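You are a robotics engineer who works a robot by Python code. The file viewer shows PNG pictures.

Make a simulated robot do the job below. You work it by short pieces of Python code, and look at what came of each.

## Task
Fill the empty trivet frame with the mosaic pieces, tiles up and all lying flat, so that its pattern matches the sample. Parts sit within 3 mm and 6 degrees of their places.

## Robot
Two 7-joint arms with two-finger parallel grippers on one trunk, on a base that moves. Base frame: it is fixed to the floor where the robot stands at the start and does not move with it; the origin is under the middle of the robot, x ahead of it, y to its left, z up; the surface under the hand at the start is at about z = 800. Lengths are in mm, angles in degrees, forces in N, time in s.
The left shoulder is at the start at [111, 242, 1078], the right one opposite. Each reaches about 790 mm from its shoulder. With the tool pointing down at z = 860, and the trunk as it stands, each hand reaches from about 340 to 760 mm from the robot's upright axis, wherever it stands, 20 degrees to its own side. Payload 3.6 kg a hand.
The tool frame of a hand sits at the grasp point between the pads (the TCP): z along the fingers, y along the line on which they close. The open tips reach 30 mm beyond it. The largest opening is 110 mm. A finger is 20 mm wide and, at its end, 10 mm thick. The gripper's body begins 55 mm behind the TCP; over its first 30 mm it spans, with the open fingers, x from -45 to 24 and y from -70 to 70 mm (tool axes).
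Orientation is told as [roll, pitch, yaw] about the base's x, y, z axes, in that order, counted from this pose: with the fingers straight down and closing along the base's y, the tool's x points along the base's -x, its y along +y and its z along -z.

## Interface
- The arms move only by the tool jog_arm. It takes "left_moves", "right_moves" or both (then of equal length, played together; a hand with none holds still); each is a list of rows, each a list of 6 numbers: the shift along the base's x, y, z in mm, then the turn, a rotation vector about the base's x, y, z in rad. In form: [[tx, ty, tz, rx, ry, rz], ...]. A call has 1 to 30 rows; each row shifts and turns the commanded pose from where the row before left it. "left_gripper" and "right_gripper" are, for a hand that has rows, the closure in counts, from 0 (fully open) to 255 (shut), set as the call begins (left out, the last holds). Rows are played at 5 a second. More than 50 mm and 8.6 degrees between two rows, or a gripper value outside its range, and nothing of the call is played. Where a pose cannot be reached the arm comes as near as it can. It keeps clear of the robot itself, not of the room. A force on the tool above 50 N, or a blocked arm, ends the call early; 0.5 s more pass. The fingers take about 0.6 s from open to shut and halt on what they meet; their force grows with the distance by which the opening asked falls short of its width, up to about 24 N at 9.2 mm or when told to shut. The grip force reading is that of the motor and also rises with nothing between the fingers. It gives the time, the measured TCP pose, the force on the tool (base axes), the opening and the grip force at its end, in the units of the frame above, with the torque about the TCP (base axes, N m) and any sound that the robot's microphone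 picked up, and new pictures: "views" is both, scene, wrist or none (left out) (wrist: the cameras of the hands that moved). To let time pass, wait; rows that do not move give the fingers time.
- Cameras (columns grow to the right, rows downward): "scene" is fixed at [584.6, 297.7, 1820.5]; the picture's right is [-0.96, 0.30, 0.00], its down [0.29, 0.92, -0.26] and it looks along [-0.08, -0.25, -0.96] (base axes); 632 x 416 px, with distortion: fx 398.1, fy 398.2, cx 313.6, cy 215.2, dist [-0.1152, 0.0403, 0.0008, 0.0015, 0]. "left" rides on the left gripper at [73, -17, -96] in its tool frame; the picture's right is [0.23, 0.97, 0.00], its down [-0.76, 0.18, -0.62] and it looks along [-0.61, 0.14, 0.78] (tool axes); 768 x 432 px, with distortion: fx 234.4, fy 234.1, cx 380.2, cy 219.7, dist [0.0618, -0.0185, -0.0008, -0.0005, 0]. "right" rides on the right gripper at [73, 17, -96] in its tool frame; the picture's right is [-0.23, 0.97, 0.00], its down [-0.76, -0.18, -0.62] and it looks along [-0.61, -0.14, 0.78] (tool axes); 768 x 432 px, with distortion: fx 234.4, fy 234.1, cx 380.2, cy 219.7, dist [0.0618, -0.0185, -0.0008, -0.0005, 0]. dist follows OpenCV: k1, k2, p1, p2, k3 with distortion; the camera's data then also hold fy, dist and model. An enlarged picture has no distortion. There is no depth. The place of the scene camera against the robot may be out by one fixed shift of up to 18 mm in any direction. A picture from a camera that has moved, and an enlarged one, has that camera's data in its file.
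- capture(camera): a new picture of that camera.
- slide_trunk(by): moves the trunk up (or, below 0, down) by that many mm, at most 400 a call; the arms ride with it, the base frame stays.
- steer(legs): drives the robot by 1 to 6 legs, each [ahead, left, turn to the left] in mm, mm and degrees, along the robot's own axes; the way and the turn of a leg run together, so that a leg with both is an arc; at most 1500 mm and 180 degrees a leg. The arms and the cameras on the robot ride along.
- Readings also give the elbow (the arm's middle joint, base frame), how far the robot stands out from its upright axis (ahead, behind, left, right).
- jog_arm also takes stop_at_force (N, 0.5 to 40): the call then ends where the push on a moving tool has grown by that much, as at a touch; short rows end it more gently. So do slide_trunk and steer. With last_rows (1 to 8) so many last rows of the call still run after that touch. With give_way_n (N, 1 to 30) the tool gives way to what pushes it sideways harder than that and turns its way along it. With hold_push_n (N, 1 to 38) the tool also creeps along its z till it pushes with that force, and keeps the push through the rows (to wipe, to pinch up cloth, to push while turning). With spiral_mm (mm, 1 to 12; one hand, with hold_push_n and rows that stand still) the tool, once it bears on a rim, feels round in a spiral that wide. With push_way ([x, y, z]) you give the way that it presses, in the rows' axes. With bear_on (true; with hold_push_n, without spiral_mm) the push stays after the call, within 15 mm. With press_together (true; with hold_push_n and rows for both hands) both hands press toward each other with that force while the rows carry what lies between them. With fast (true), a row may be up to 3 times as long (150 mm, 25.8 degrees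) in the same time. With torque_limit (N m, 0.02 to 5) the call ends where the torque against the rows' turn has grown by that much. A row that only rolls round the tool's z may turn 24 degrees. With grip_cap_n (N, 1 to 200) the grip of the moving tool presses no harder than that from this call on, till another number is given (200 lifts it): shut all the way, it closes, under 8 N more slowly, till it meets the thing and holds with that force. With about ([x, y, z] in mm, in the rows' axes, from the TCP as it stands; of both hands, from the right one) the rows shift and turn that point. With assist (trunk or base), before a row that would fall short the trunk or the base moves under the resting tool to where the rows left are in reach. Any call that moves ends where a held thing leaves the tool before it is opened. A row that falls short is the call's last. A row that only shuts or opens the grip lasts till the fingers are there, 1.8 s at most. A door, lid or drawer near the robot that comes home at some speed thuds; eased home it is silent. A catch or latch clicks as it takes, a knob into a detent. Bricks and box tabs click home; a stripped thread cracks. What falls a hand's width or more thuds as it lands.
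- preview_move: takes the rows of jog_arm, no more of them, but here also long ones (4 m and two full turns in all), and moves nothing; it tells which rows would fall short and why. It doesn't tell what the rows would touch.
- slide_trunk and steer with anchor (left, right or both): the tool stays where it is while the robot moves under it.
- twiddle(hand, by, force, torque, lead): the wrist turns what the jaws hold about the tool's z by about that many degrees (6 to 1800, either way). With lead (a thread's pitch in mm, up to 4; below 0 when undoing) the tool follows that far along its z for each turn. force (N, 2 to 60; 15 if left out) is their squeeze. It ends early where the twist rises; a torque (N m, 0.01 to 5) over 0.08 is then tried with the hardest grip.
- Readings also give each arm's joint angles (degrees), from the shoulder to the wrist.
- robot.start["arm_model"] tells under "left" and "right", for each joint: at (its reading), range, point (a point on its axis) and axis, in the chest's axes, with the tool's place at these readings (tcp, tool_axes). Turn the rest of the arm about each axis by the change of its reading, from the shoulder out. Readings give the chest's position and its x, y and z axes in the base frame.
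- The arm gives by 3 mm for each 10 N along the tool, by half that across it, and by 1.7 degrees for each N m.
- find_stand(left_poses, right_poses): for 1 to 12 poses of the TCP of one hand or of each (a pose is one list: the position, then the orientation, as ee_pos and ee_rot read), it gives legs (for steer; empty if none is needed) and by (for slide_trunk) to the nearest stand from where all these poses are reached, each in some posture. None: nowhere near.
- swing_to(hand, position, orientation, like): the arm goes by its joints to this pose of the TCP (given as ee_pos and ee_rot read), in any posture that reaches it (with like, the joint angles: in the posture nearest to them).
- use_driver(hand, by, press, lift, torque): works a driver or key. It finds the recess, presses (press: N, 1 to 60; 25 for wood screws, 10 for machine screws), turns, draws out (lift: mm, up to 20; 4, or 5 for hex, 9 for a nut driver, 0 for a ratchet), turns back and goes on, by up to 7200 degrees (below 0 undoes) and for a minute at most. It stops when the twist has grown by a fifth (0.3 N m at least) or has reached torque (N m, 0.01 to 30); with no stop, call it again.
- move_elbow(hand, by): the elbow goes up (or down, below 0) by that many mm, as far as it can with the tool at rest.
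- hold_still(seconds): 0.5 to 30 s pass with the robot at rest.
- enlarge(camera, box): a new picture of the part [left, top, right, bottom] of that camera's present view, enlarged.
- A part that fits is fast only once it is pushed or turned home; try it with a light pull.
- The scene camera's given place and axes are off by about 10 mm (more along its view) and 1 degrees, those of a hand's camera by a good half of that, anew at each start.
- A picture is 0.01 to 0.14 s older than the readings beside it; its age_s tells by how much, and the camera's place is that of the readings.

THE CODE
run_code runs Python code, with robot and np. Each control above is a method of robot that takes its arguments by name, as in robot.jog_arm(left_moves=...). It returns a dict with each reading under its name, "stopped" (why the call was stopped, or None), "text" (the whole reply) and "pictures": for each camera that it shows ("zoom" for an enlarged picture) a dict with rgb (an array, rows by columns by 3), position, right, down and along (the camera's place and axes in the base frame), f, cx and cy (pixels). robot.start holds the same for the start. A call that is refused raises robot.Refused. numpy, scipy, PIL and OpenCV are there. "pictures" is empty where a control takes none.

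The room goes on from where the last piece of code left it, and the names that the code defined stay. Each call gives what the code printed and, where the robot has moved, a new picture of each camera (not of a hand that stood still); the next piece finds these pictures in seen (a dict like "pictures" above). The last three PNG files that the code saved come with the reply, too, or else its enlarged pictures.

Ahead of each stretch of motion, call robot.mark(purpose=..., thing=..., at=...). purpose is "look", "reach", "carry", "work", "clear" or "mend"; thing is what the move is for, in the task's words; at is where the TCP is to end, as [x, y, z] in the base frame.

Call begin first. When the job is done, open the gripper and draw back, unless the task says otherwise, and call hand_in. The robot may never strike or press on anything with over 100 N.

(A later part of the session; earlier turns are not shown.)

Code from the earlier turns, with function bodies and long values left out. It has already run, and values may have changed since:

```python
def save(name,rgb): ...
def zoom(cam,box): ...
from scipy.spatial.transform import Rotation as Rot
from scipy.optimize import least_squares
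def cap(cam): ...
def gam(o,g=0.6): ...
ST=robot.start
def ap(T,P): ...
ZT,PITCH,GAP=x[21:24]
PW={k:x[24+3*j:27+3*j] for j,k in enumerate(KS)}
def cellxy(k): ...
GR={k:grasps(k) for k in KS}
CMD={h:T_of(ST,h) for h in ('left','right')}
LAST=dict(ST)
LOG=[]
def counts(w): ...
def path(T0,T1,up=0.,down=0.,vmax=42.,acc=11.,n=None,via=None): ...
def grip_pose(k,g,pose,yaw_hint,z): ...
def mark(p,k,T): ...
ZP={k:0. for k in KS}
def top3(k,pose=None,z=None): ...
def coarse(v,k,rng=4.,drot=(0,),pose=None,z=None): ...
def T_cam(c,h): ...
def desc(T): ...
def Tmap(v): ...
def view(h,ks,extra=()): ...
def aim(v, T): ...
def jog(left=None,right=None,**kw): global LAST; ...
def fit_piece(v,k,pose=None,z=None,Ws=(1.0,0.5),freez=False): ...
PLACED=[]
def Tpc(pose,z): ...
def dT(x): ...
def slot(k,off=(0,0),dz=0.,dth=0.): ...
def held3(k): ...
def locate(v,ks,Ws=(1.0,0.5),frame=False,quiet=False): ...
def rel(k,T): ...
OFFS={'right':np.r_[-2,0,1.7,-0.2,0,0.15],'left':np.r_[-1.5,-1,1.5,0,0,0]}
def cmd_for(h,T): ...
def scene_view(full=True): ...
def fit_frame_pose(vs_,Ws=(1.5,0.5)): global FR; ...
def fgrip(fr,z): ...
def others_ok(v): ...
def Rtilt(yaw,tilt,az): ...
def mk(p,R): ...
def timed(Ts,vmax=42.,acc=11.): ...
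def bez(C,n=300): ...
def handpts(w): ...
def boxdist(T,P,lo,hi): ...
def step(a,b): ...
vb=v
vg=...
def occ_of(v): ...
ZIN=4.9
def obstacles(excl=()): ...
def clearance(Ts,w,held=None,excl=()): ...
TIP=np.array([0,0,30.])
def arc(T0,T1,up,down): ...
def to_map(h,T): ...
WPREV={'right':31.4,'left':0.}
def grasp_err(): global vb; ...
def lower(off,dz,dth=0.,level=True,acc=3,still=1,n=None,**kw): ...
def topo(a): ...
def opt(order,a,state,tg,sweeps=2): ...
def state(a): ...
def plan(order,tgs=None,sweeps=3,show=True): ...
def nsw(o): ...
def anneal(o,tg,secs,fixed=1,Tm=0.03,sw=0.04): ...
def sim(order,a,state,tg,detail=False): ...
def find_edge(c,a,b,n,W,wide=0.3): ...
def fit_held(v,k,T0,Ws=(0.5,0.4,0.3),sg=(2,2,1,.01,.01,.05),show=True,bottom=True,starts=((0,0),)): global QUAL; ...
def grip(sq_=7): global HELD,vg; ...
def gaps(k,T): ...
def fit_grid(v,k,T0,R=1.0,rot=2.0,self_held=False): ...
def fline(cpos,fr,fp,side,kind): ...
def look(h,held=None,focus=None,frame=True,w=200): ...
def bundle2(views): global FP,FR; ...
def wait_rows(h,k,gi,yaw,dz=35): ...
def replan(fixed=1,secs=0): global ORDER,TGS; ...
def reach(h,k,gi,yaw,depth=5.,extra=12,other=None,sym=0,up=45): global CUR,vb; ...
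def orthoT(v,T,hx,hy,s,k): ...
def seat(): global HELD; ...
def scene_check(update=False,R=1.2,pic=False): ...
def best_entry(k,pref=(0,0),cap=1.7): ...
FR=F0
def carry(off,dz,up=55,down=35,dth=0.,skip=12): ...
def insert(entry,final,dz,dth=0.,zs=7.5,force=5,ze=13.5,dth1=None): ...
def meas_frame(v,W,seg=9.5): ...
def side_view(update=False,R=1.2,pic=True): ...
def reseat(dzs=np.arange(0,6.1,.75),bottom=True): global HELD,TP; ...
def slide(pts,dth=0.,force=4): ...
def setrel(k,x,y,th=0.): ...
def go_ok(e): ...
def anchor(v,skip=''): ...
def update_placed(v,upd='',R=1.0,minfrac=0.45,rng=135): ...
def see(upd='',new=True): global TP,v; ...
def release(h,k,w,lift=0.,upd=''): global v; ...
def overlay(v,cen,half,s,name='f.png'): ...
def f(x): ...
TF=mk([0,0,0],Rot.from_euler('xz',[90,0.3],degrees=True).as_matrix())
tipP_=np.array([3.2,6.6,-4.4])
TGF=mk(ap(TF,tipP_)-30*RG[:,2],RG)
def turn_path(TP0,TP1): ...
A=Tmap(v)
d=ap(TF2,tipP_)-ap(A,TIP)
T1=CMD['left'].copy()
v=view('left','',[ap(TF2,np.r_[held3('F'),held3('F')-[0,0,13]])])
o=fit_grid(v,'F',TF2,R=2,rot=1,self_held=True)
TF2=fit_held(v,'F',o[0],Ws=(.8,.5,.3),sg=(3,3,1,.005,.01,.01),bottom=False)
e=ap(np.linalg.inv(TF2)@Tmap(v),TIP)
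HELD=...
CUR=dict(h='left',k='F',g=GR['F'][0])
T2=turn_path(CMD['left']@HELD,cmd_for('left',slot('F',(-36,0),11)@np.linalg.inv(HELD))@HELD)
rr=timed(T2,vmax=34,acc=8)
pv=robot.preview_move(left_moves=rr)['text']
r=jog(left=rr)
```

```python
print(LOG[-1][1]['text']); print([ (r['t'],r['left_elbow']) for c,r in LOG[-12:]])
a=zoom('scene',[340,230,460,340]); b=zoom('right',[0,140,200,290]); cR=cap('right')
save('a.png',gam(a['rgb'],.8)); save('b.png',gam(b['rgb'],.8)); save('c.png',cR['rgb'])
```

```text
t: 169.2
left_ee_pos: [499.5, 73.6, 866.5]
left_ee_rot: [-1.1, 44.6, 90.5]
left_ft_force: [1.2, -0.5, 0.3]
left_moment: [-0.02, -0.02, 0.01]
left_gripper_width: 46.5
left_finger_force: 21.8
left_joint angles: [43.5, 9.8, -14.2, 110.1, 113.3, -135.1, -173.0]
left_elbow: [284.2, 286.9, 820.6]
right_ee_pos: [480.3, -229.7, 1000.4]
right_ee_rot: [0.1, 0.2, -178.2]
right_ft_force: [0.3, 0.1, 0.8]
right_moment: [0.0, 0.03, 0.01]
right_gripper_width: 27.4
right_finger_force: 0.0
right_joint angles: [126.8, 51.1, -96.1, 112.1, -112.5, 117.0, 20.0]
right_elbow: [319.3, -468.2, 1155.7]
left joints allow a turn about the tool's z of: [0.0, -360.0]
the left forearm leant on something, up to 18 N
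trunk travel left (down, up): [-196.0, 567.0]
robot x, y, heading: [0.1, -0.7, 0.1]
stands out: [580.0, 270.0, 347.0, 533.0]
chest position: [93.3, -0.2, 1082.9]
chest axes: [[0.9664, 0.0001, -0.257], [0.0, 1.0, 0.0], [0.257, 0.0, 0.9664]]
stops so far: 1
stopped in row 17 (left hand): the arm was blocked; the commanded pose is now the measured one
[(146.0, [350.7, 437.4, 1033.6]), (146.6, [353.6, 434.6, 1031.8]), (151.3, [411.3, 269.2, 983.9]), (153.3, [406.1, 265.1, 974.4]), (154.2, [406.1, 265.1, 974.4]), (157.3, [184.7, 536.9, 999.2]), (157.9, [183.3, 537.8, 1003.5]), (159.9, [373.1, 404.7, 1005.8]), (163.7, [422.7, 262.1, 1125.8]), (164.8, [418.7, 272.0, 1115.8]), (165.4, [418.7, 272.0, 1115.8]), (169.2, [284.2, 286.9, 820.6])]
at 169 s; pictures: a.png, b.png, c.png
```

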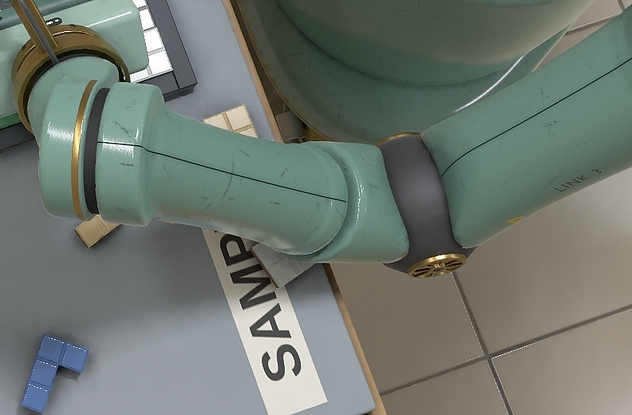

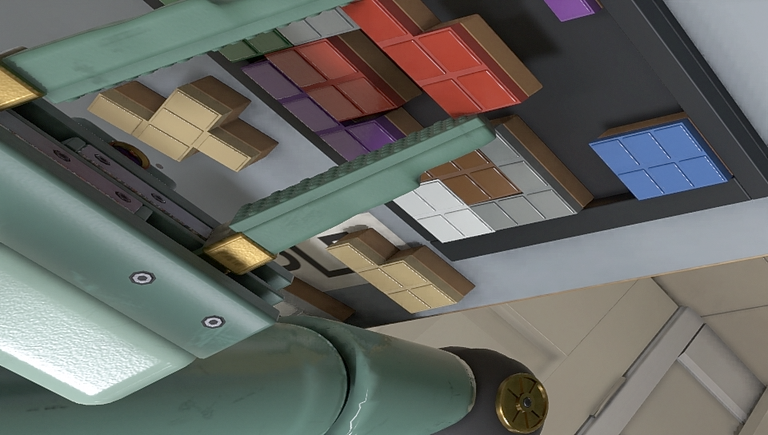

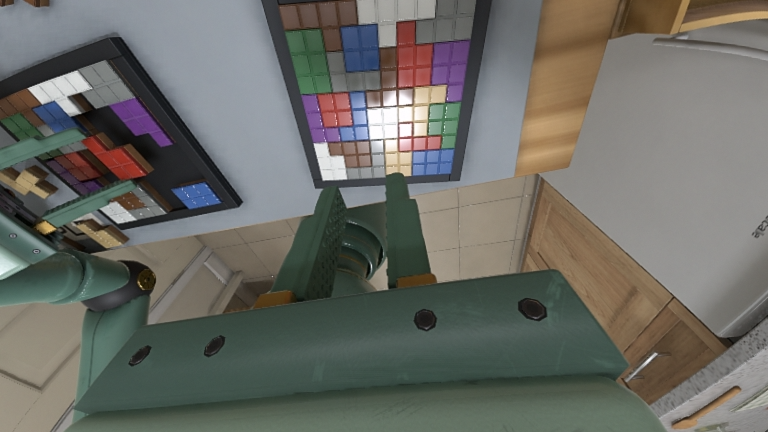

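```python
AM=robot.start['arm_model']['left']
def fk(q,AM=AM):
    Ch=mk(LAST['chest position'],np.array(LAST['chest axes']).T); T=Ch.copy(); pts=[]
    for i in range(7):
        p=np.array(AM['point'][i]); pts.append(ap(T,p)); R=Rot.from_rotvec(np.array(AM['axis'][i])*np.radians(q[i]-AM['at'][i])).as_matrix(); T=T@mk(p-R@p,R)
    return T@mk(AM['tcp'],np.array(AM['tool_axes']).T),np.array(pts)
q0=np.array(LAST['left_joint angles']); T,pts=fk(q0); print(desc(T),pts.round(0),desc(T_cam(cap('left'),'left')))
def ik(T,q,ez=None):
    def f(x):
        A,p=fk(x); return np.r_[A[:3,3]-T[:3,3],Rot.from_matrix(A[:3,:3]@T[:3,:3].T).as_rotvec()*200,(p[3,2]-ez)*.3 if ez else 0,(x-q)*.003]
    s=least_squares(f,q); return s.x,np.abs(s.fun[:6]).max()
for yaw in (0,20,40,60,90):
    q=q0.copy(); out=[]
    for y in np.linspace(0,yaw,5): q,_=ik(slot('F',(-36,0),0,np.radians(y))@np.linalg.inv(HELD),q,830)
    for ez in (830,880,930,980,1030,1080):
        q,e=ik(slot('F',(-36,0),0,np.radians(yaw))@np.linalg.inv(HELD),q,ez); print(yaw,ez,q.round(0),round(e,1))
```

```text
[499.78  74.29 867.53 -44.6   -1.41  90.21] [[ 112.  173. 1078.]
 [ 112.  241. 1078.]
 [ 156.  257.  997.]
 [ 285.  288.  821.]
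 [ 367.  264.  866.]
 [ 495.  208. 1003.]
 [ 497.  169.  964.]] [499.84  74.03 865.47 -44.53  -1.41  90.42]
0 830 [  44.   19.  -23.  109.  107. -115. -184.] 0.0
0 880 [  54.   33.  -41.  109.  108.  -92. -190.] 0.0
0 930 [  65.   41.  -57.  109.  109.  -75. -195.] 0.0
0 980 [  79.   46.  -75.  109.  112.  -61. -200.] 0.0
0 1030 [  94.   46.  -94.  109.  118.  -48. -207.] 0.0
0 1080 [ 108.   44. -113.  109.  127.  -36. -217.] 0.0
20 830 [  40.   26.  -29.  122.   87.  -98. -167.] 0.0
20 880 [  51.   38.  -44.  122.   86.  -81. -166.] 0.0
20 930 [  63.   45.  -60.  122.   84.  -67. -165.] 0.0
20 980 [  78.   49.  -78.  122.   83.  -54. -163.] 0.0
20 1030 [  93.   49.  -96.  122.   80.  -42. -161.] 0.0
20 1080 [ 108.   47. -114.  122.   75.  -30. -156.] 0.0
40 830 [  40.   28.  -38.  131.   67.  -96. -141.] 0.0
40 880 [  51.   38.  -52.  131.   64.  -84. -134.] 0.0
40 930 [  65.   44.  -67.  131.   61.  -74. -127.] 0.0
40 980 [  79.   47.  -83.  131.   57.  -65. -120.] 0.0
40 1030 [  94.   46. -100.  131.   52.  -57. -112.] 0.0
40 1080 [ 108.   43. -116.  131.   45.  -49. -101.] 0.0
60 830 [  43.   25.  -49.  134.   52. -109. -110.] 0.0
60 880 [  56.   33.  -63.  134.   53. -103.  -99.] 0.0
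60 930 [ 70.  37. -77. 134.  53. -96. -90.] 0.0
60 980 [ 83.  38. -90. 134.  52. -90. -82.] 0.0
60 1030 [  96.   37. -104.  134.   50.  -84.  -74.] 0.0
60 1080 [ 108.   34. -116.  134.   48.  -78.  -65.] 0.0
90 830 [  49.   13.  -62.  128.   56. -148.  -58.] 0.0
90 880 [  63.   18.  -74.  128.   67. -148.  -42.] 0.0
90 930 [  75.   20.  -85.  128.   73. -142.  -34.] 0.0
90 980 [  86.   20.  -95.  128.   75. -134.  -28.] 0.0
90 1030 [  97.   19. -104.  128.   76. -125.  -24.] 0.0
90 1080 [ 107.   15. -113.  128.   76. -115.  -20.] 0.0
at 169 s; pictures: none, as the robot has not moved
```

```python
CMD['left']=cmd_for('left',T_cam(cap('left'),'left')); see()
TP=fit_held(v,'F',Tmap(v)@HELD,Ws=(.8,.5,.3),sg=(2,2,2,.03,.02,.01),bottom=False); HELD=np.linalg.inv(Tmap(v))@TP; print(rel('F',TP),ap(np.linalg.inv(HELD),TIP))
for yaw in (30,40,50):
    res_=[]
    for dx in range(-48,-26,4):
        for dy in range(-12,17,4):
            S_=slot('F',(dx,dy),0,np.radians(yaw)); pose=np.r_[S_[:2,3],FR[2]+np.radians(yaw)]
            res_.append((min(clearance([S_@np.linalg.inv(HELD)],56,held='F'),clearance([grip_pose('F',GR['F'][1],pose,-140,ZT+ZIN+25)],43.4)),dx,dy))
    print(yaw,sorted(res_)[-2:])
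def forearm(Ts,q):
    out=[]
    for T in Ts:
        q,e=ik(T,q); p=fk(q)[1]; out.append([*p[3].round(0),*p[4].round(0),round(q[6])])
    return np.array(out)
z0=rel('F',TP)[2]
C=bez([[-36,0,z0,0],[-36,0,z0+30,0],[-36,0,z0+45,15],[-36,0,z0+45,40]])
T3=[slot('F',c[:2],c[2],np.radians(c[3]))@np.linalg.inv(HELD) for c in C]; print(forearm(T3[::25],q0))
```

```text
left n 77 med 0.012 tool [499.41  73.93 867.05 -44.58  -1.45  90.19] -cmd [-1.13 -1.3   3.13 -0.05  0.07 -0.26]
  marks BCHIU 6 map-cam [-0.43 -0.1   1.58 -0.05 -0.04 -0.23]
  anchored on 4 shift [ 0.02 -0.07  0.02]
seat check [ 0.31 -0.26 -0.15]
frame {(0, 0): (11, 0.02), (2, 0): (11, 0.01), (3, 0): (15, 0.01)}
placed  U(0.17,-0.34,0.1) B(0.27,0.79,-0.3) C(0.48,-0.46,0.3) I(1.01,0.10,-0.1)
AT F [-35.29   3.17  20.76   0.87  -0.24  -0.1 ] tips over rest top 9.41 gaps {}
held F moved [ 0.28 -0.13  0.61] [-0.2  -0.48 -0.01] q (1.0, 0.4) {0: (12, 0.0), 1: (6, 0.01), 2: (5, 0.0), 4: (17, 0.0), 5: (5, -0.0)}
[-35.01   3.03  21.36   0.69  -0.73  -0.1 ] [ 2.882  6.618 -4.533]
30 [((-1.6, 'I'), -44, -4), ((-0.4, 'G'), -48, 0)]
40 [((-1.1, 'G'), -48, 8), ((-1.0, 'G'), -48, 12)]
50 [((0.2, 'S'), -48, 12), ((0.4, 'G'), -44, 12)]
[[ 284.  285.  820.  366.  261.  864. -173.]
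 [ 288.  288.  823.  369.  263.  869. -171.]
 [ 290.  290.  825.  370.  265.  873. -170.]
 [ 291.  292.  826.  370.  266.  876. -168.]
 [ 291.  293.  826.  368.  266.  878. -165.]
 [ 290.  293.  825.  365.  266.  880. -163.]
 [ 288.  293.  824.  361.  265.  880. -160.]
 [ 285.  291.  822.  356.  263.  881. -156.]
 [ 282.  290.  819.  351.  260.  880. -152.]
 [ 278.  287.  816.  344.  256.  879. -148.]
 [ 274.  283.  813.  337.  250.  878. -143.]
 [ 269.  277.  809.  330.  243.  876. -138.]]
at 169 s; pictures: f.png
```

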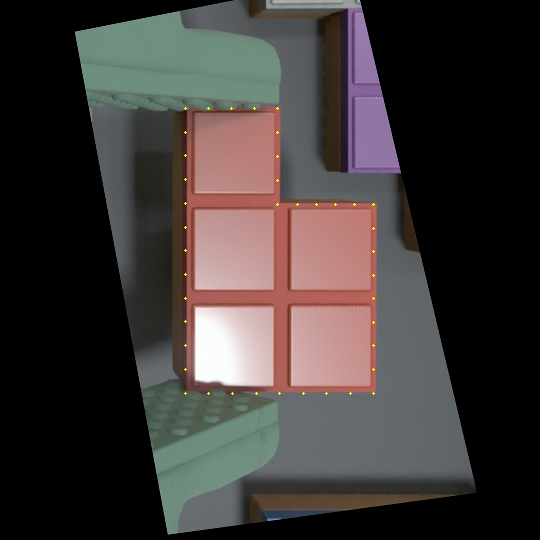

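```python
for yaw in (18,22,26,60,75):
    res_=[]
    for dx in range(-56,-26,3):
        for dy in (range(-15,7,3) if yaw<40 else range(-6,25,3)):
            S_=slot('F',(dx,dy),0,np.radians(yaw)); pose=np.r_[S_[:2,3],FR[2]+np.radians(yaw)]
            c=clearance([S_@np.linalg.inv(HELD)],54,held='F')
            if c[0]>0: res_.append((min(c,clearance([grip_pose('F',GR['F'][1],pose,-140,ZT+ZIN+25)],43.4)),dx,dy))
    print(yaw,sorted(res_)[-3:])
```

```text
18 [((-2.4, 'I'), -47, -6), ((-2.4, 'I'), -44, -6), ((-1.0, 'S'), -56, 6)]
22 [((-5.5, 'I'), -38, -12), ((-5.5, 'I'), -38, -9), ((-4.3, 'I'), -44, -9)]
26 [((-5.5, 'I'), -38, -9), ((-5.2, 'I'), -44, -9), ((-5.2, 'I'), -41, -9)]
60 [((1.5, 'S'), -44, 12), ((1.7, 'I'), -44, 9), ((2.4, 'G'), -41, 12)]
75 [((5.5, 'I'), -41, 6), ((5.5, 'I'), -38, 6), ((6.9, 'S'), -38, 9)]
at 169 s; pictures: none, as the robot has not moved
```

```python
cur=rel('F',TP)
C=bez([[cur[0],cur[1],z0,0],[cur[0],cur[1],z0+35,0],[-37,5,z0+50,12],[-37,6,z0+50,36]])
T3=[aim(v,slot('F',c[:2],c[2],np.radians(c[3]))@np.linalg.inv(HELD)) for c in C]; T3[0]=CMD['left'].copy()
rr=timed(T3,vmax=34,acc=7); pv=robot.preview_move(left_moves=rr)['text']; print(len(rr),pv); assert 'every' in pv
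mark('mend','F',T3[-1])
r=jog(left=rr); print(r['left_elbow'],r['left_joint angles']); assert not r['stopped']
r=robot.move_elbow(hand='left',by=220); LAST={**LAST,**r}; print(r['stopped'],r['left_elbow'],r['left_joint angles'],r['left_ee_pos'],r['left_ee_rot'],r['left_gripper_width'],[k for k in r if k not in ST])
a=zoom('scene',[340,230,460,340]); save('a.png',gam(a['rgb'],.8))
```

```text
10 every row is in reach
left t 171.5 n 10 cmd [481.78  74.3  913.56 -38.54 -25.61 118.39] F [0.0, -0.3, -0.1] w 46.5 grip 21.8
NOTE None {'stops so far': 1}
[276.4, 287.8, 812.8] [41.1, 10.1, -19.2, 132.6, 89.9, -132.5, -135.1]
None [331.4, 463.0, 1029.3] [91.6, 49.9, -81.4, 132.7, 75.5, -65.4, -126.3] [481.2, 72.8, 917.5] [-0.4, 45.4, 127.0] 46.5 ['stops so far']
at 173 s; pictures: scene, left, a.png
```

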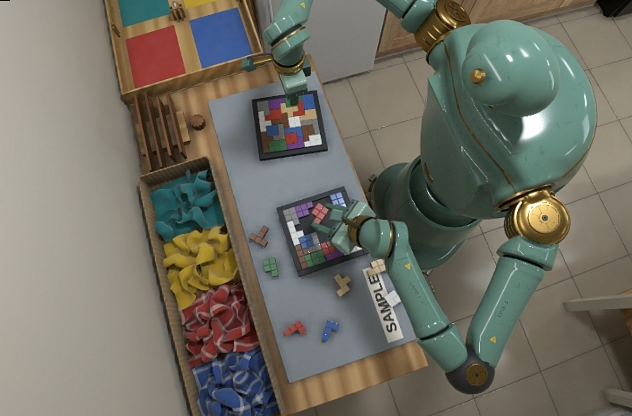

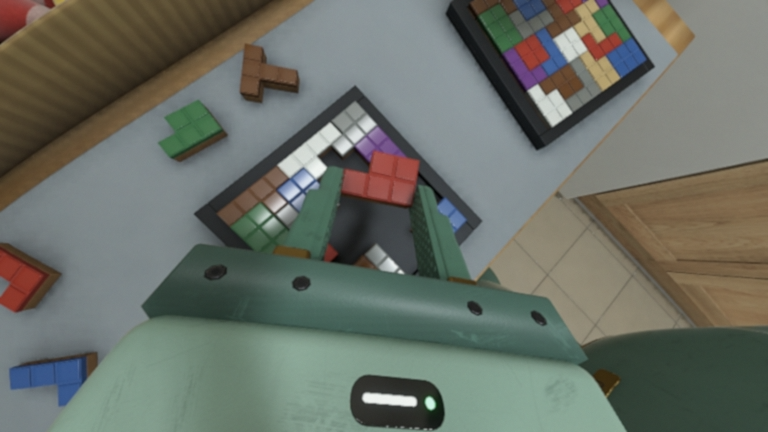

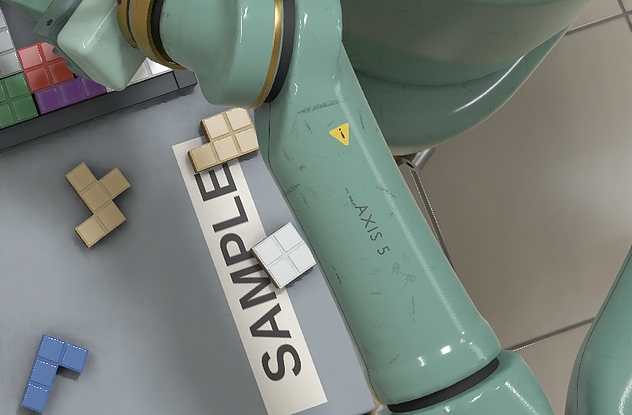

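```python
PW['N0']=PW['N'].copy()
see(); cur=rel('F',TP)
C=bez([[cur[0],cur[1],cur[2],36],[-38,8,cur[2]-12,55],[-38,9,35,75],[-38,9,25,75],[-38,9,10,75]])
T3=[aim(v,slot('F',c[:2],c[2],np.radians(c[3]))@np.linalg.inv(HELD)) for c in C]
D0=CMD['left']@np.linalg.inv(T3[0]); e0=np.r_[CMD['left'][:3,3]-T3[0][:3,3],Rot.from_matrix(D0[:3,:3]).as_rotvec()]
T3=[mk(T[:3,3]+e0[:3]*s,Rot.from_rotvec(e0[3:]*s).as_matrix()@T[:3,:3]) for T,s in zip(T3,np.linspace(1,0,len(T3)))]
print(forearm(T3[::60],np.array(LAST['left_joint angles'])),clearance([to_map('left',T) for T in T3[::5]],47.4,held='F'))
rr=timed(T3,vmax=34,acc=7); pv=robot.preview_move(left_moves=rr)['text']; print(len(rr),pv); assert 'every' in pv
mark('mend','F',T3[-1])
r=jog(left=rr); print(r['left_elbow'],r['left_joint angles']); assert not r['stopped']; see()
```

```text
left n 104 med 0.012 tool [480.71  73.12 917.29 -38.71 -25.71 117.91] -cmd [-1.07 -1.18  3.73 -0.17 -0.1  -0.48]
  marks ABCDEHIOU 6 map-cam [-0.81 -0.62  0.66  0.01 -0.15 -0.15]
  anchored on 5 shift [-0.03 -0.11 -0.03]
seat check [-0.03  0.01 -0.1 ]
frame {(0, 0): (18, 0.0), (1, 0): (1, 0.09), (2, 0): (2, -0.01), (3, 0): (16, 0.01)}
placed  A(0.49,0.43,-0.1) E(0.92,0.47,-0.3 off 0.66,0.09) B(0.27,0.79,-0.3) C(0.54,-0.44,0.1) I(1.04,0.04,0.1)
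AT F [-36.91   6.1   71.93   0.08  -0.23  35.96] tips over rest top 60.07 gaps {'G': 1.55}
[[ 330.  461. 1030.  372.  374. 1033. -126.]
 [ 345.  441. 1014.  372.  348. 1017.  -98.]
 [ 362.  413.  999.  377.  318. 1001.  -77.]
 [ 371.  392.  986.  380.  295.  988.  -63.]
 [ 373.  382.  977.  380.  286.  977.  -58.]] (7.4, 'I')
10 every row is in reach
left t 175.7 n 10 cmd [468.88  62.61 851.65 -13.05 -43.37 161.32] F [-0.7, 0.2, -0.1] w 46.5 grip 22.0
NOTE None {'stops so far': 1}
[373.4, 379.1, 975.4] [84.2, 31.5, -91.1, 135.0, 60.8, -113.1, -56.6]
left n 74 med 0.01 tool [467.95  60.49 854.91 -13.24 -43.79 160.63] -cmd [-0.93 -2.12  3.26 -0.19 -0.42 -0.69]
  marks ABCDEGIJKM 7 map-cam [-0.73 -0.36  0.11  0.01  0.02 -0.08]
  anchored on 9 shift [ 0.05 -0.03 -0.01]
seat check [ 0.07  0.09 -0.1 ]
frame {(0, 0): (11, -0.03), (1, 0): (11, 0.02), (3, 0): (13, -0.01)}
placed  A(0.55,0.32,-0.1) J(-0.76,0.09,0.1) D(1.05,0.48,0.0) E(0.92,0.37,-0.2 off 0.66,-0.01) G(0.89,0.20,-0.3) B(0.36,0.76,-0.3) K(1.24,0.65,-0.1) C(0.61,-0.49,0.1) I(1.08,0.05,-0.0)
AT F [-37.83   8.13   9.6    0.24  -0.16  74.88] tips over rest top -2.3 gaps {}
at 176 s; pictures: scene, left, f.png
```

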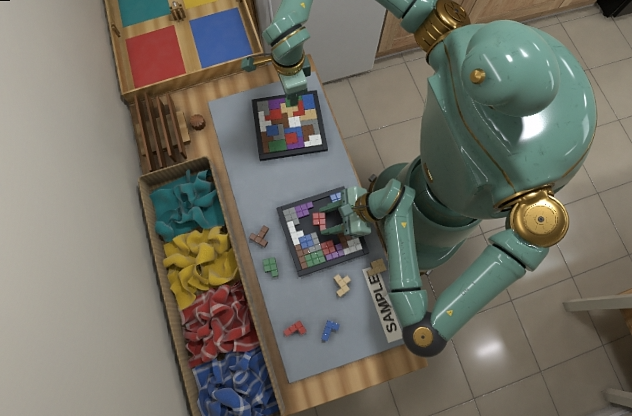

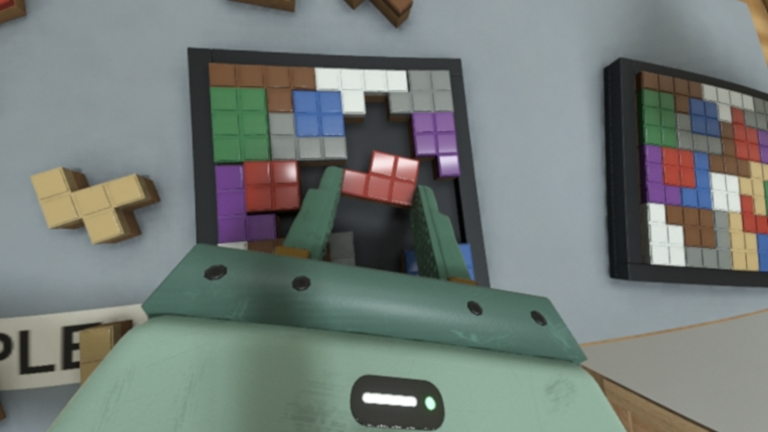

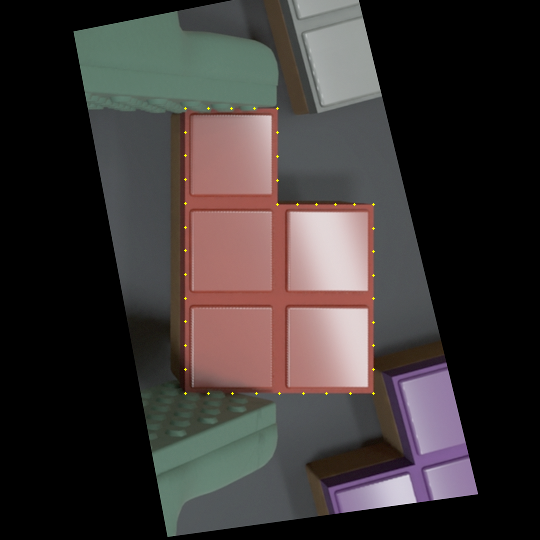

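```python
print(clearance([slot('F',(-38,8.5),0,np.radians(75))@np.linalg.inv(HELD)],55,held='F'))
slide([(-38,8.3,7.6),(-38,8.4,4.8),(-38,8.5,2.3),(-38,8.5,.9)],dth=75,force=4); see()
if rel('F',TP)[2]<2:
    release('left','F',55); PLACED.remove('F')
```

```text
(7.5, 'I')
left t 176.8 n 4 cmd [468.73  63.   842.98 -13.15 -43.24 161.53] F [-0.1, -0.7, -0.1] w 46.5 grip 22.1
NOTE None {'stops so far': 1}
left n 77 med 0.01 tool [467.48  61.19 846.51 -13.71 -43.6  160.68] -cmd [-1.25 -1.81  3.53 -0.56 -0.36 -0.85]
  marks ABCDEGIJKM 8 map-cam [-0.59 -1.15  0.2  -0.12 -0.02 -0.18]
  anchored on 9 shift [ 0.    0.01 -0.01]
seat check [ 0.07  0.09 -0.05]
frame {(0, 0): (13, -0.03), (1, 0): (11, 0.01), (3, 0): (13, -0.01)}
placed  A(0.55,0.32,-0.1) J(-0.76,0.09,0.1) D(1.05,0.46,0.1) E(0.92,0.36,-0.2 off 0.66,-0.02) G(0.89,0.20,-0.3) B(0.38,0.76,-0.3) K(1.26,0.60,-0.3) C(0.65,-0.49,0.1 off 0.20,-0.04) I(1.12,0.06,-0.0)
AT F [-38.36   8.7    1.2   -0.27   0.02  74.86] tips over rest top -10.53 gaps {}
left t 177.4 n 1 cmd [468.73  63.   842.98 -13.15 -43.24 161.53] F [-0.4, -0.2, 0.0] w 54.5 grip 0.1
NOTE None {'left_mean force': [-0.05, 0.12, -0.09], 'right_mean force': [-0.09, 0.06, 0.23], 'stops so far': 1}
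left n 78 med 0.009 tool [468.02  61.   846.85 -13.21 -43.68 161.37] -cmd [-0.71 -2.    3.87 -0.06 -0.44 -0.16]
  marks ABCDEFGIJKM 7 map-cam [-0.52 -1.19  0.16 -0.12 -0.04 -0.19]
  anchored on 9 shift [-0.    0.01 -0.01]
frame {(0, 0): (18, -0.01), (1, 0): (9, 0.02), (3, 0): (12, -0.01)}
placed  A(0.55,0.30,-0.1) J(-0.74,0.09,0.1) D(1.05,0.46,0.1) E(0.29,0.36,-0.1) G(0.91,0.20,-0.3) B(0.38,0.76,-0.3) K(1.26,0.69,-0.3) C(0.63,-0.47,0.0) I(1.10,0.06,-0.1) F(-38.34,9.01,74.9 off 0.30,0.06)
LIES F [-38.34   9.01   0.    -0.     0.    74.91] free fit [-38.35   8.97   0.1    0.05  -0.2   74.92] (1.0, 0.1) {}
at 177 s; pictures: scene, left, f.png
```

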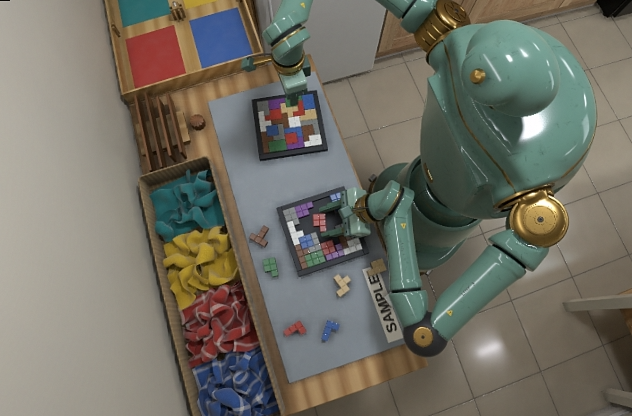

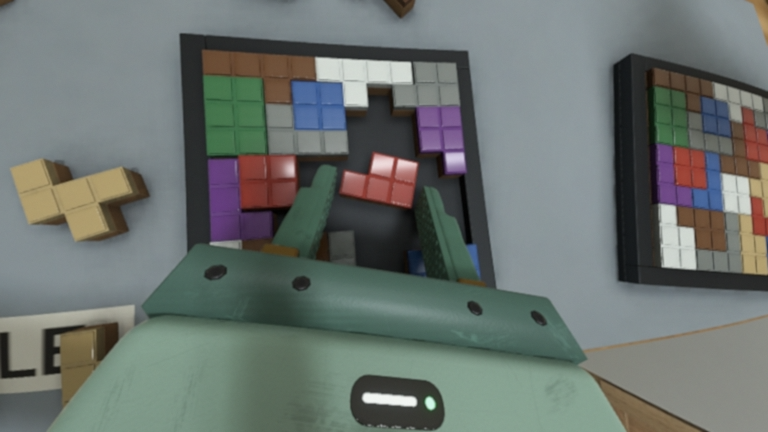

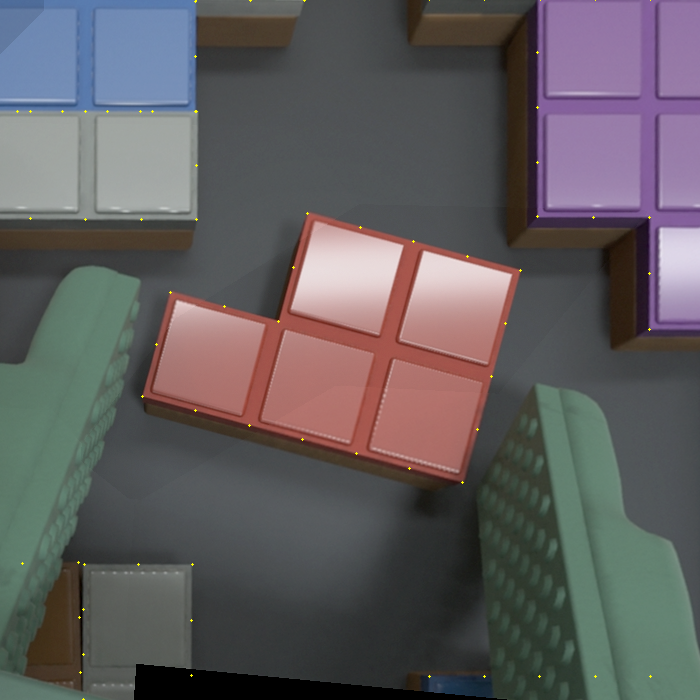

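```python
import inspect
vs=scene_view()
for k in 'NTPOMLH':
    p=coarse(vs,k,rng=8 if k=='N' else 3,drot=np.arange(-30,30.1,1.5) if k=='N' else (-2,-1,0,1,2))
    p2=fit_piece(vs,k,p)
    print(k,(PW[k]*[1,1,57.3]).round(1),'->',((p2[0]-PW[k])*[1,1,57.3]).round(2),p2[2:])
c=cap('scene'); 
from PIL import Image
z=zoom('scene',[150,70,450,268]); Image.fromarray(z['rgb']).save('a.png')
Image.fromarray(cap('left')['rgb']).save('b.png')
```

```text
N [381.5 290.  105.1] -> [1.11 1.02 1.3 ] (14, np.float64(0.006))
T [392.8 206.    2.9] -> [ 0.04  0.03 -0.1 ] (34, np.float64(0.024))
P [631.1 288.1 106.1] -> [-0.18  0.04  0.02] (34, np.float64(0.017))
O [646.1 124.2 -95.6] -> [-1.03  0.08  0.02] (34, np.float64(0.064))
M [489.  220.3 109. ] -> [ 0.08 -0.03  0.01] (38, np.float64(0.008))
L [552.9 313.9  53.6] -> [ 0.07  0.14 -0.06] (31, np.float64(0.029))
H [ 651.1   42.7 -136.6] -> [-0.08  0.01  0.04] (40, np.float64(0.036))
at 177 s; pictures: a.png, b.png
```

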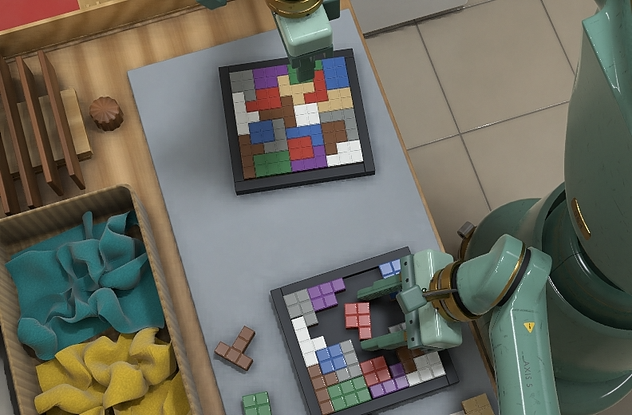

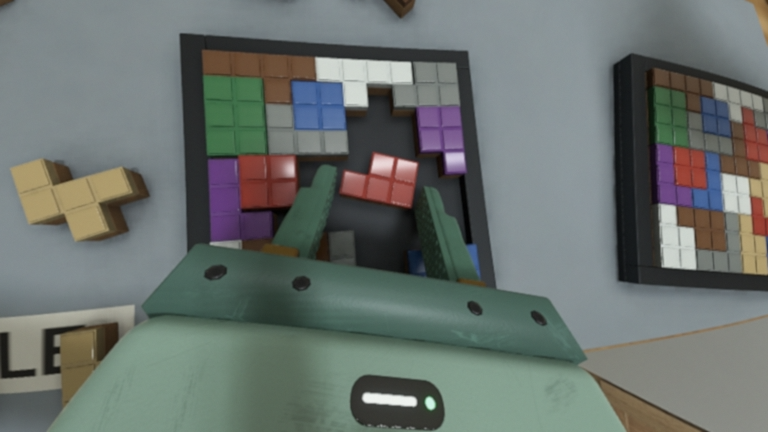

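```python
z=zoom('scene',[210,190,450,348]); Image.fromarray(z['rgb']).save('a.png')
print(GR['F']); print(cellxy('F')); print(desc(CMD['left']), LAST['left_joint angles'], LAST['left_elbow']); print(OFFS)
for gi,g in enumerate(GR['F']):
    TG=grip_pose('F',g,PW['F'],-130,ZT+ZIN+30-6.5)
    print(gi,desc(TG),[clearance([TG],g['w']+e,excl=['F']) for e in (6,10,14,23)])
for k in 'FTPOMNLH': print(k,GR[k],cellxy(k).tolist())
```

```text
[{'ax': 0, 'g': array([3.2, 6.5]), 'w': np.float64(47.4), 's': np.float64(5.890000000000001), 'com': np.float64(1.3000000000000016), 'ov': np.float64(15.399999999999999)}, {'ax': 1, 'g': array([ 0. , -1.6]), 'w': np.float64(31.4), 's': np.float64(15.2), 'com': np.float64(9.5), 'ov': np.float64(19.0)}]
[[ 19.2   6.4]
 [  3.2   6.4]
 [  3.2  -9.6]
 [-12.8   6.4]
 [-12.8  -9.6]]
[468.73  63.   842.98 -13.15 -43.24 161.53] [83.1, 31.7, -91.6, 134.5, 58.9, -112.0, -56.6] [374.7, 379.6, 970.7]
{'right': array([-1.4 , -0.2 ,  1.7 , -0.15,  0.  ,  0.25]), 'left': array([-0.7 , -1.2 ,  1.55,  0.  ,  0.05, -0.1 ])}
0 [488.37  56.65 852.25  -0.     0.   166.34] [(4.9, 'G'), (4.4, 'G'), (3.9, 'G'), (2.7, 'G')]
1 [ 495.48   51.63  852.25   -0.      0.   -103.66] [(9.2, 'I'), (7.5, 'S'), (5.8, 'S'), (3.6, 'S')]
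F [{'ax': 0, 'g': array([3.2, 6.5]), 'w': np.float64(47.4), 's': np.float64(5.890000000000001), 'com': np.float64(1.3000000000000016), 'ov': np.float64(15.399999999999999)}, {'ax': 1, 'g': array([ 0. , -1.6]), 'w': np.float64(31.4), 's': np.float64(15.2), 'com': np.float64(9.5), 'ov': np.float64(19.0)}] [[19.200000000000003, 6.399999999999999], [3.200000000000003, 6.399999999999999], [3.200000000000003, -9.600000000000001], [-12.799999999999997, 6.399999999999999], [-12.799999999999997, -9.600000000000001]]
T [{'ax': 0, 'g': array([3.2, 6.5]), 'w': np.float64(47.4), 's': np.float64(5.89), 'com': np.float64(1.2999999999999998), 'ov': np.float64(15.400000000000002)}, {'ax': 1, 'g': array([ 0. , -1.6]), 'w': np.float64(31.4), 's': np.float64(15.2), 'com': np.float64(9.5), 'ov': np.float64(19.0)}] [[19.200000000000003, 6.4], [3.200000000000003, 6.4], [3.200000000000003, -9.6], [-12.799999999999997, 6.4], [-12.799999999999997, -9.6]]
P [{'ax': 0, 'g': array([-4. , -8.5]), 'w': np.float64(15.4), 's': np.float64(6.7), 'com': np.float64(1.0), 'ov': np.float64(19.0)}, {'ax': 0, 'g': array([ 4., 12.]), 'w': np.float64(31.4), 's': np.float64(0.3199999999999994), 'com': np.float64(-4.3), 'ov': np.float64(15.399999999999999)}, {'ax': 1, 'g': array([-4., -4.]), 'w': np.float64(47.4), 's': np.float64(8.32), 'com': np.float64(3.7), 'ov': np.float64(15.399999999999999)}] [[12.0, 12.0], [-4.0, 12.0], [-4.0, -4.0], [-4.0, -20.0]]
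O [{'ax': 0, 'g': array([-3.2, -6.5]), 'w': np.float64(47.4), 's': np.float64(5.889999999999995), 'com': np.float64(1.2999999999999945), 'ov': np.float64(15.399999999999999)}, {'ax': 1, 'g': array([0. , 1.6]), 'w': np.float64(31.4), 's': np.float64(15.2), 'com': np.float64(9.5), 'ov': np.float64(19.0)}] [[12.8, 9.599999999999994], [12.8, -6.400000000000006], [-3.1999999999999993, 9.599999999999994], [-3.1999999999999993, -6.400000000000006], [-19.2, -6.400000000000006]]
M [{'ax': 0, 'g': array([-3.2,  0. ]), 'w': np.float64(47.4), 's': np.float64(12.32), 'com': np.float64(7.7), 'ov': np.float64(15.4)}, {'ax': 1, 'g': array([-7.5,  8. ]), 'w': np.float64(31.4), 's': np.float64(4.955), 'com': np.float64(2.0), 'ov': np.float64(12.9)}] [[12.8, 0.0], [12.8, -16.0], [-3.2, 16.0], [-3.2, 0.0], [-19.2, 0.0]]
N [{'ax': 0, 'g': array([0., 0.]), 'w': np.float64(31.4), 's': np.float64(15.2), 'com': np.float64(9.5), 'ov': np.float64(19.0)}, {'ax': 1, 'g': array([0., 0.]), 'w': np.float64(31.4), 's': np.float64(15.2), 'com': np.float64(9.5), 'ov': np.float64(19.0)}] [[8.0, 8.0], [8.0, -8.0], [-8.0, 8.0], [-8.0, -8.0]]
L [{'ax': 0, 'g': array([ 4., -4.]), 'w': np.float64(47.4), 's': np.float64(8.32), 'com': np.float64(3.7), 'ov': np.float64(15.399999999999999)}, {'ax': 1, 'g': array([-12.,   4.]), 'w': np.float64(31.4), 's': np.float64(0.3199999999999994), 'com': np.float64(-4.3), 'ov': np.float64(15.399999999999999)}, {'ax': 1, 'g': array([ 8.5, -4. ]), 'w': np.float64(15.4), 's': np.float64(6.7), 'com': np.float64(1.0), 'ov': np.float64(19.0)}] [[20.0, -4.0], [4.0, -4.0], [-12.0, 12.0], [-12.0, -4.0]]
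H [{'ax': 0, 'g': array([6.4, 0. ]), 'w': np.float64(47.4), 's': np.float64(12.32), 'com': np.float64(7.7), 'ov': np.float64(15.4)}, {'ax': 1, 'g': array([-9.5,  0. ]), 'w': np.float64(47.4), 's': np.float64(2.6899999999999977), 'com': np.float64(-1.9000000000000012), 'ov': np.float64(15.399999999999999)}, {'ax': 1, 'g': array([11.,  0.]), 'w': np.float64(15.4), 's': np.float64(4.2), 'com': np.float64(-1.5), 'ov': np.float64(19.0)}] [[22.4, 0.0], [6.399999999999999, 0.0], [-9.600000000000001, 16.0], [-9.600000000000001, 0.0], [-9.600000000000001, -16.0]]
at 177 s; pictures: a.png
```

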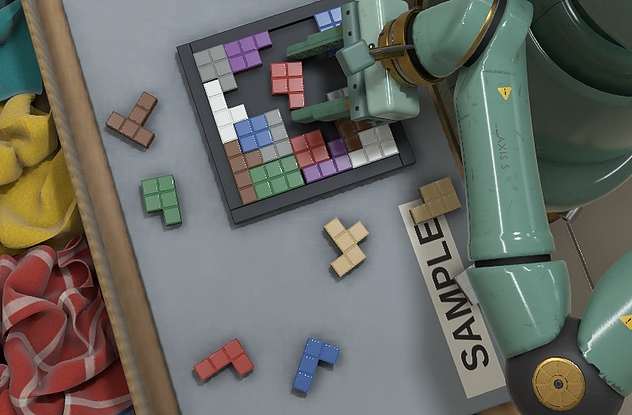

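```python
src=inspect.getsource(reach).replace('ZT+30-depth','ZT+ZP[k]+30-depth'); 
def reach(h,k,gi,yaw,depth=7.,extra=12,other=None,sym=0,up=45,dry=False,cmin=3.5):
    global CUR,vb
    PW[k]=PW[k]+[0,0,np.radians(sym)]
    g=GR[k][gi]; TG=grip_pose(k,g,PW[k],yaw,ZT+ZP[k]+30-depth); CUR=dict(h=h,k=k,g=g,TG=TG)
    w=g['w']+extra; w1=max(w,WPREV[h]+7.5); T1=cmd_for(h,TG); split=False; w0=LAST[h+'_gripper_width']
    c0=clearance([to_map(h,CMD[h])],w0)
    if WPREV[h] and w1>w0+1 and min(clearance([to_map(h,CMD[h])],x)[0] for x in np.linspace(w0,w1,8))<min(c0[0]-.1,0.4): w1=w0; split=True
    if w1>w and clearance([TG],w1,excl=[k])[0]<cmin: split=True
    if split: T1=T1.copy(); T1[2,3]+=22
    Ts=arc(CMD[h],T1,up,50 if not split else 25); cl=clearance([to_map(h,T) for T in Ts[12::3]],w1); print('opening',w1,'split',split,'clearance',c0,cl)
    fa=forearm(Ts[::30]+[Ts[-1]],np.array(LAST[h+'_joint angles'])); print('elbow z',fa[:,2],'j7',fa[:,-1])
    kw={h:timed(Ts)}
    pv=robot.preview_move(**{a+'_moves':b for a,b in kw.items()})['text']
    if dry: print(len(kw[h]),pv,[clearance([to_map(h,T)],w1) for T in Ts[::15]]); return
    assert cl[0]>min(2.4,max(c0[0],0.5)); assert 'every row' in pv,pv
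    mark('reach',k,TG); r=jog(**kw,**({h+'_gripper':counts(w1)} if abs(w1-w0)>2 else {})); assert not r['stopped']
    WPREV[h]=0.
    if split:
        assert clearance([TG],w,excl=[k])[0]>2
        r=jog(**{h:path(CMD[h],cmd_for(h,TG),acc=4),h+'_gripper':counts(w)}); assert not r['stopped']
    print('elbow',r[h+'_elbow'],r[h+'_joint angles'])
    return grasp_err()
def seat():
    global HELD
    h,k,g=CUR['h'],CUR['k'],CUR['g']; ax=g['ax']
    A=Tmap(vg); T0=Tpc(PW[k],ZT+ZP[k]); y=A[:3,1]; a=T0[:3,ax]*np.sign(T0[:3,ax]@y); pv=ap(T0,[*g['g'],-2.5])
    Rr=Rot.from_rotvec(np.cross(a,y)).as_matrix(); T0=mk(pv+Rr@(T0[:3,3]-pv),Rr@T0[:3,:3]); T0[:3,3]+=y*((ap(A,TIP)-pv)@y)
    o=fit_grid(vg,k,T0,R=2.2,rot=.5,self_held=True); e=np.eye(2)[1-ax]; s0=o[2][1-ax] if o else 0; print('grid',o and o[2])
    sg=np.r_[1.2,1.2,.4,.004,.004,.004]; sg[ax]=.3; sg[3+ax]=.008
    T=fit_held(vg,k,T0,sg=sg,starts=[e*(s0+s) for s in (-.3,0,.3)]); HELD=np.linalg.inv(A)@T
    print('tip in piece',ap(np.linalg.inv(HELD),TIP).round(2),g['g'],desc(np.linalg.inv(HELD))[3:]); save('g.png',orthoT(vg,T,36,36,6,k))
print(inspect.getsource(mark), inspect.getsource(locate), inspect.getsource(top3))
reach('left','F',1,-104,depth=7,extra=12,dry=True,up=50)
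```

```text
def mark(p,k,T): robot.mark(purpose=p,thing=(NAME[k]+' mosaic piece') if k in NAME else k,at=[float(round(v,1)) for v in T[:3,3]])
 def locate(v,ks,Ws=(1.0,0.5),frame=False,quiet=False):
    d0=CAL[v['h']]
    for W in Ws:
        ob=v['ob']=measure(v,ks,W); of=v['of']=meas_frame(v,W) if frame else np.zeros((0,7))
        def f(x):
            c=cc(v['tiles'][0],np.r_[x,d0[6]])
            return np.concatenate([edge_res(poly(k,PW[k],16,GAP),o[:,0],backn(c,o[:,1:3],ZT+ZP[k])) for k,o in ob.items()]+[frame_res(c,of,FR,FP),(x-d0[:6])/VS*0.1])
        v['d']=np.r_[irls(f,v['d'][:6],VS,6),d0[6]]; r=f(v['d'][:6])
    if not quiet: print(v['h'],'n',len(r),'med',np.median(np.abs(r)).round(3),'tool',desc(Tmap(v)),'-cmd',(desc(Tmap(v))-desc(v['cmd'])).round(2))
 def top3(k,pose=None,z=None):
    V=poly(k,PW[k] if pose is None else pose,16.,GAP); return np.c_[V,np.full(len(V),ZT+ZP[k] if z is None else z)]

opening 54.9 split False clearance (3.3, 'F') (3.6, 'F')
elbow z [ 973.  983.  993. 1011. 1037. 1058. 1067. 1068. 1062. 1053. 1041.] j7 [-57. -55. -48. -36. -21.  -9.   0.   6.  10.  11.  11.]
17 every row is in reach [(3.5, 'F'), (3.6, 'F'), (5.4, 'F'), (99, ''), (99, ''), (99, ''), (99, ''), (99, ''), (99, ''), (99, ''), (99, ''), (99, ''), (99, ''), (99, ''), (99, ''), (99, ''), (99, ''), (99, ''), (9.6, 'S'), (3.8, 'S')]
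at 177 s; pictures: scene
```

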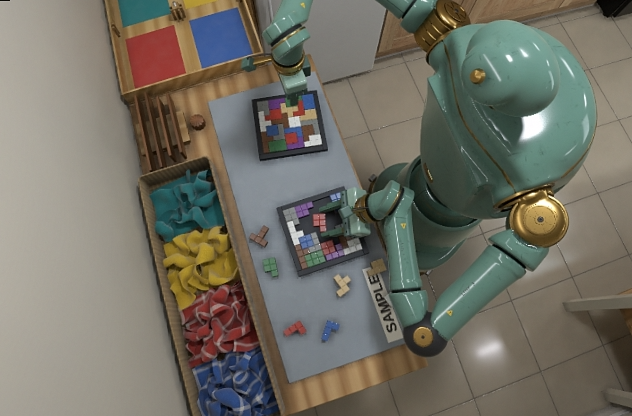

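```python
e=reach('left','F',1,-104,depth=7,extra=12,up=38,cmin=5)
```

```text
opening 54.9 split True clearance (3.3, 'F') (3.5, 'F')
elbow z [ 973.  980.  988. 1004. 1030. 1052. 1064. 1067. 1066. 1061. 1055.] j7 [-57. -56. -49. -36. -21.  -9.   0.   6.  10.  12.  12.]
left t 181.0 n 16 cmd [ 496.18   52.83  872.2     0.     -0.05 -103.56] F [0.8, -0.5, -0.1] w 54.5 grip 0.2
NOTE None {'stops so far': 1}
left t 182.5 n 5 cmd [ 496.18   52.83  850.2     0.     -0.05 -103.56] F [-0.7, 0.9, 0.4] w 43.7 grip 0.1
NOTE None {'stops so far': 1}
elbow [409.9, 328.7, 1033.0] [96.2, 21.2, -85.7, 100.5, 119.3, -113.6, 12.3]
left n 123 med 0.016 tool [ 495.78   50.67  853.94    0.25   -0.34 -103.88] -cmd [-0.4  -2.16  3.74  0.25 -0.29 -0.32]
  marks ABCDEFGHIJKOQRS 11 map-cam [-0.26 -0.28  2.03 -0.05 -0.04 -0.04]
grasp error (tool axes, +z deeper) [-0.69  0.65 -2.2   0.25 -0.34 -0.22]
at 182 s; pictures: scene, left
```

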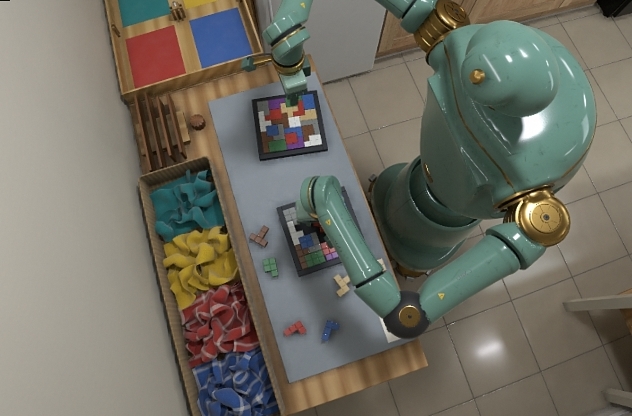

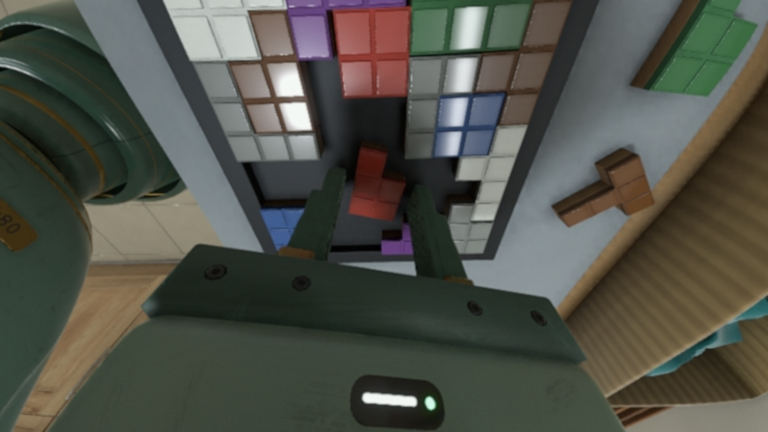

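```python
ST=set(ST)|{'stops so far'} if not isinstance(ST,dict) else {**ST,'stops so far':0}
def grip2(dz,sq_=9):
    global HELD,vg
    h,k,g=CUR['h'],CUR['k'],CUR['g']
    r=jog(**{h:[[0.,0.,dz,0.,0.,0.]],h+'_gripper':counts(g['w']-sq_)}); WPREV[h]=g['w']
    A=Tmap(vb).copy(); A[2,3]+=dz; HELD=np.linalg.inv(A)@Tpc(PW[k],ZT+ZP[k])
    vg=look(h,held=k); anchor(vg); seat()
    assert abs(r[h+'_gripper_width']-g['w']+1)<1.5 and r[h+'_finger_force']>8
    assert QUAL[0]>0.7 and QUAL[1]<2.5
en=best_entry('F',(-1,0.5))
grip2(-1.8)
```

```text
entry F [-1.45  0.57 -0.31] gap 0.97
left t 183.2 n 1 cmd [ 496.18   52.83  848.4     0.     -0.05 -103.56] F [-0.5, 0.3, 2.1] w 30.4 grip 22.0
left n 92 med 0.015 tool [ 495.59   50.    852.96    0.27   -0.29 -103.88] -cmd [-0.59 -2.83  4.56  0.27 -0.24 -0.32]
  marks ABCDEGHIJKOQRSU 11 map-cam [ 0.54 -0.81  0.12  0.   -0.07 -0.08]
  anchored on 11 shift [ 0.03  0.02 -0.01]
grid [-0.9    0.2    0.002]
held F moved [-0.95  0.13 -0.01] [0.14 0.2  0.13] q (1.0, 0.8) {0: (1, -0.01), 1: (6, 0.01), 2: (6, 0.01), 3: (6, -0.0), 4: (6, 0.08), 5: (11, 0.0), 101: (4, -0.01), 103: (5, -0.01)}
tip in piece [-0.41 -1.74 -5.78] [ 0.  -1.6] [ -0.14  -0.52 179.87]
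at 183 s; pictures: scene, left, g.png
```

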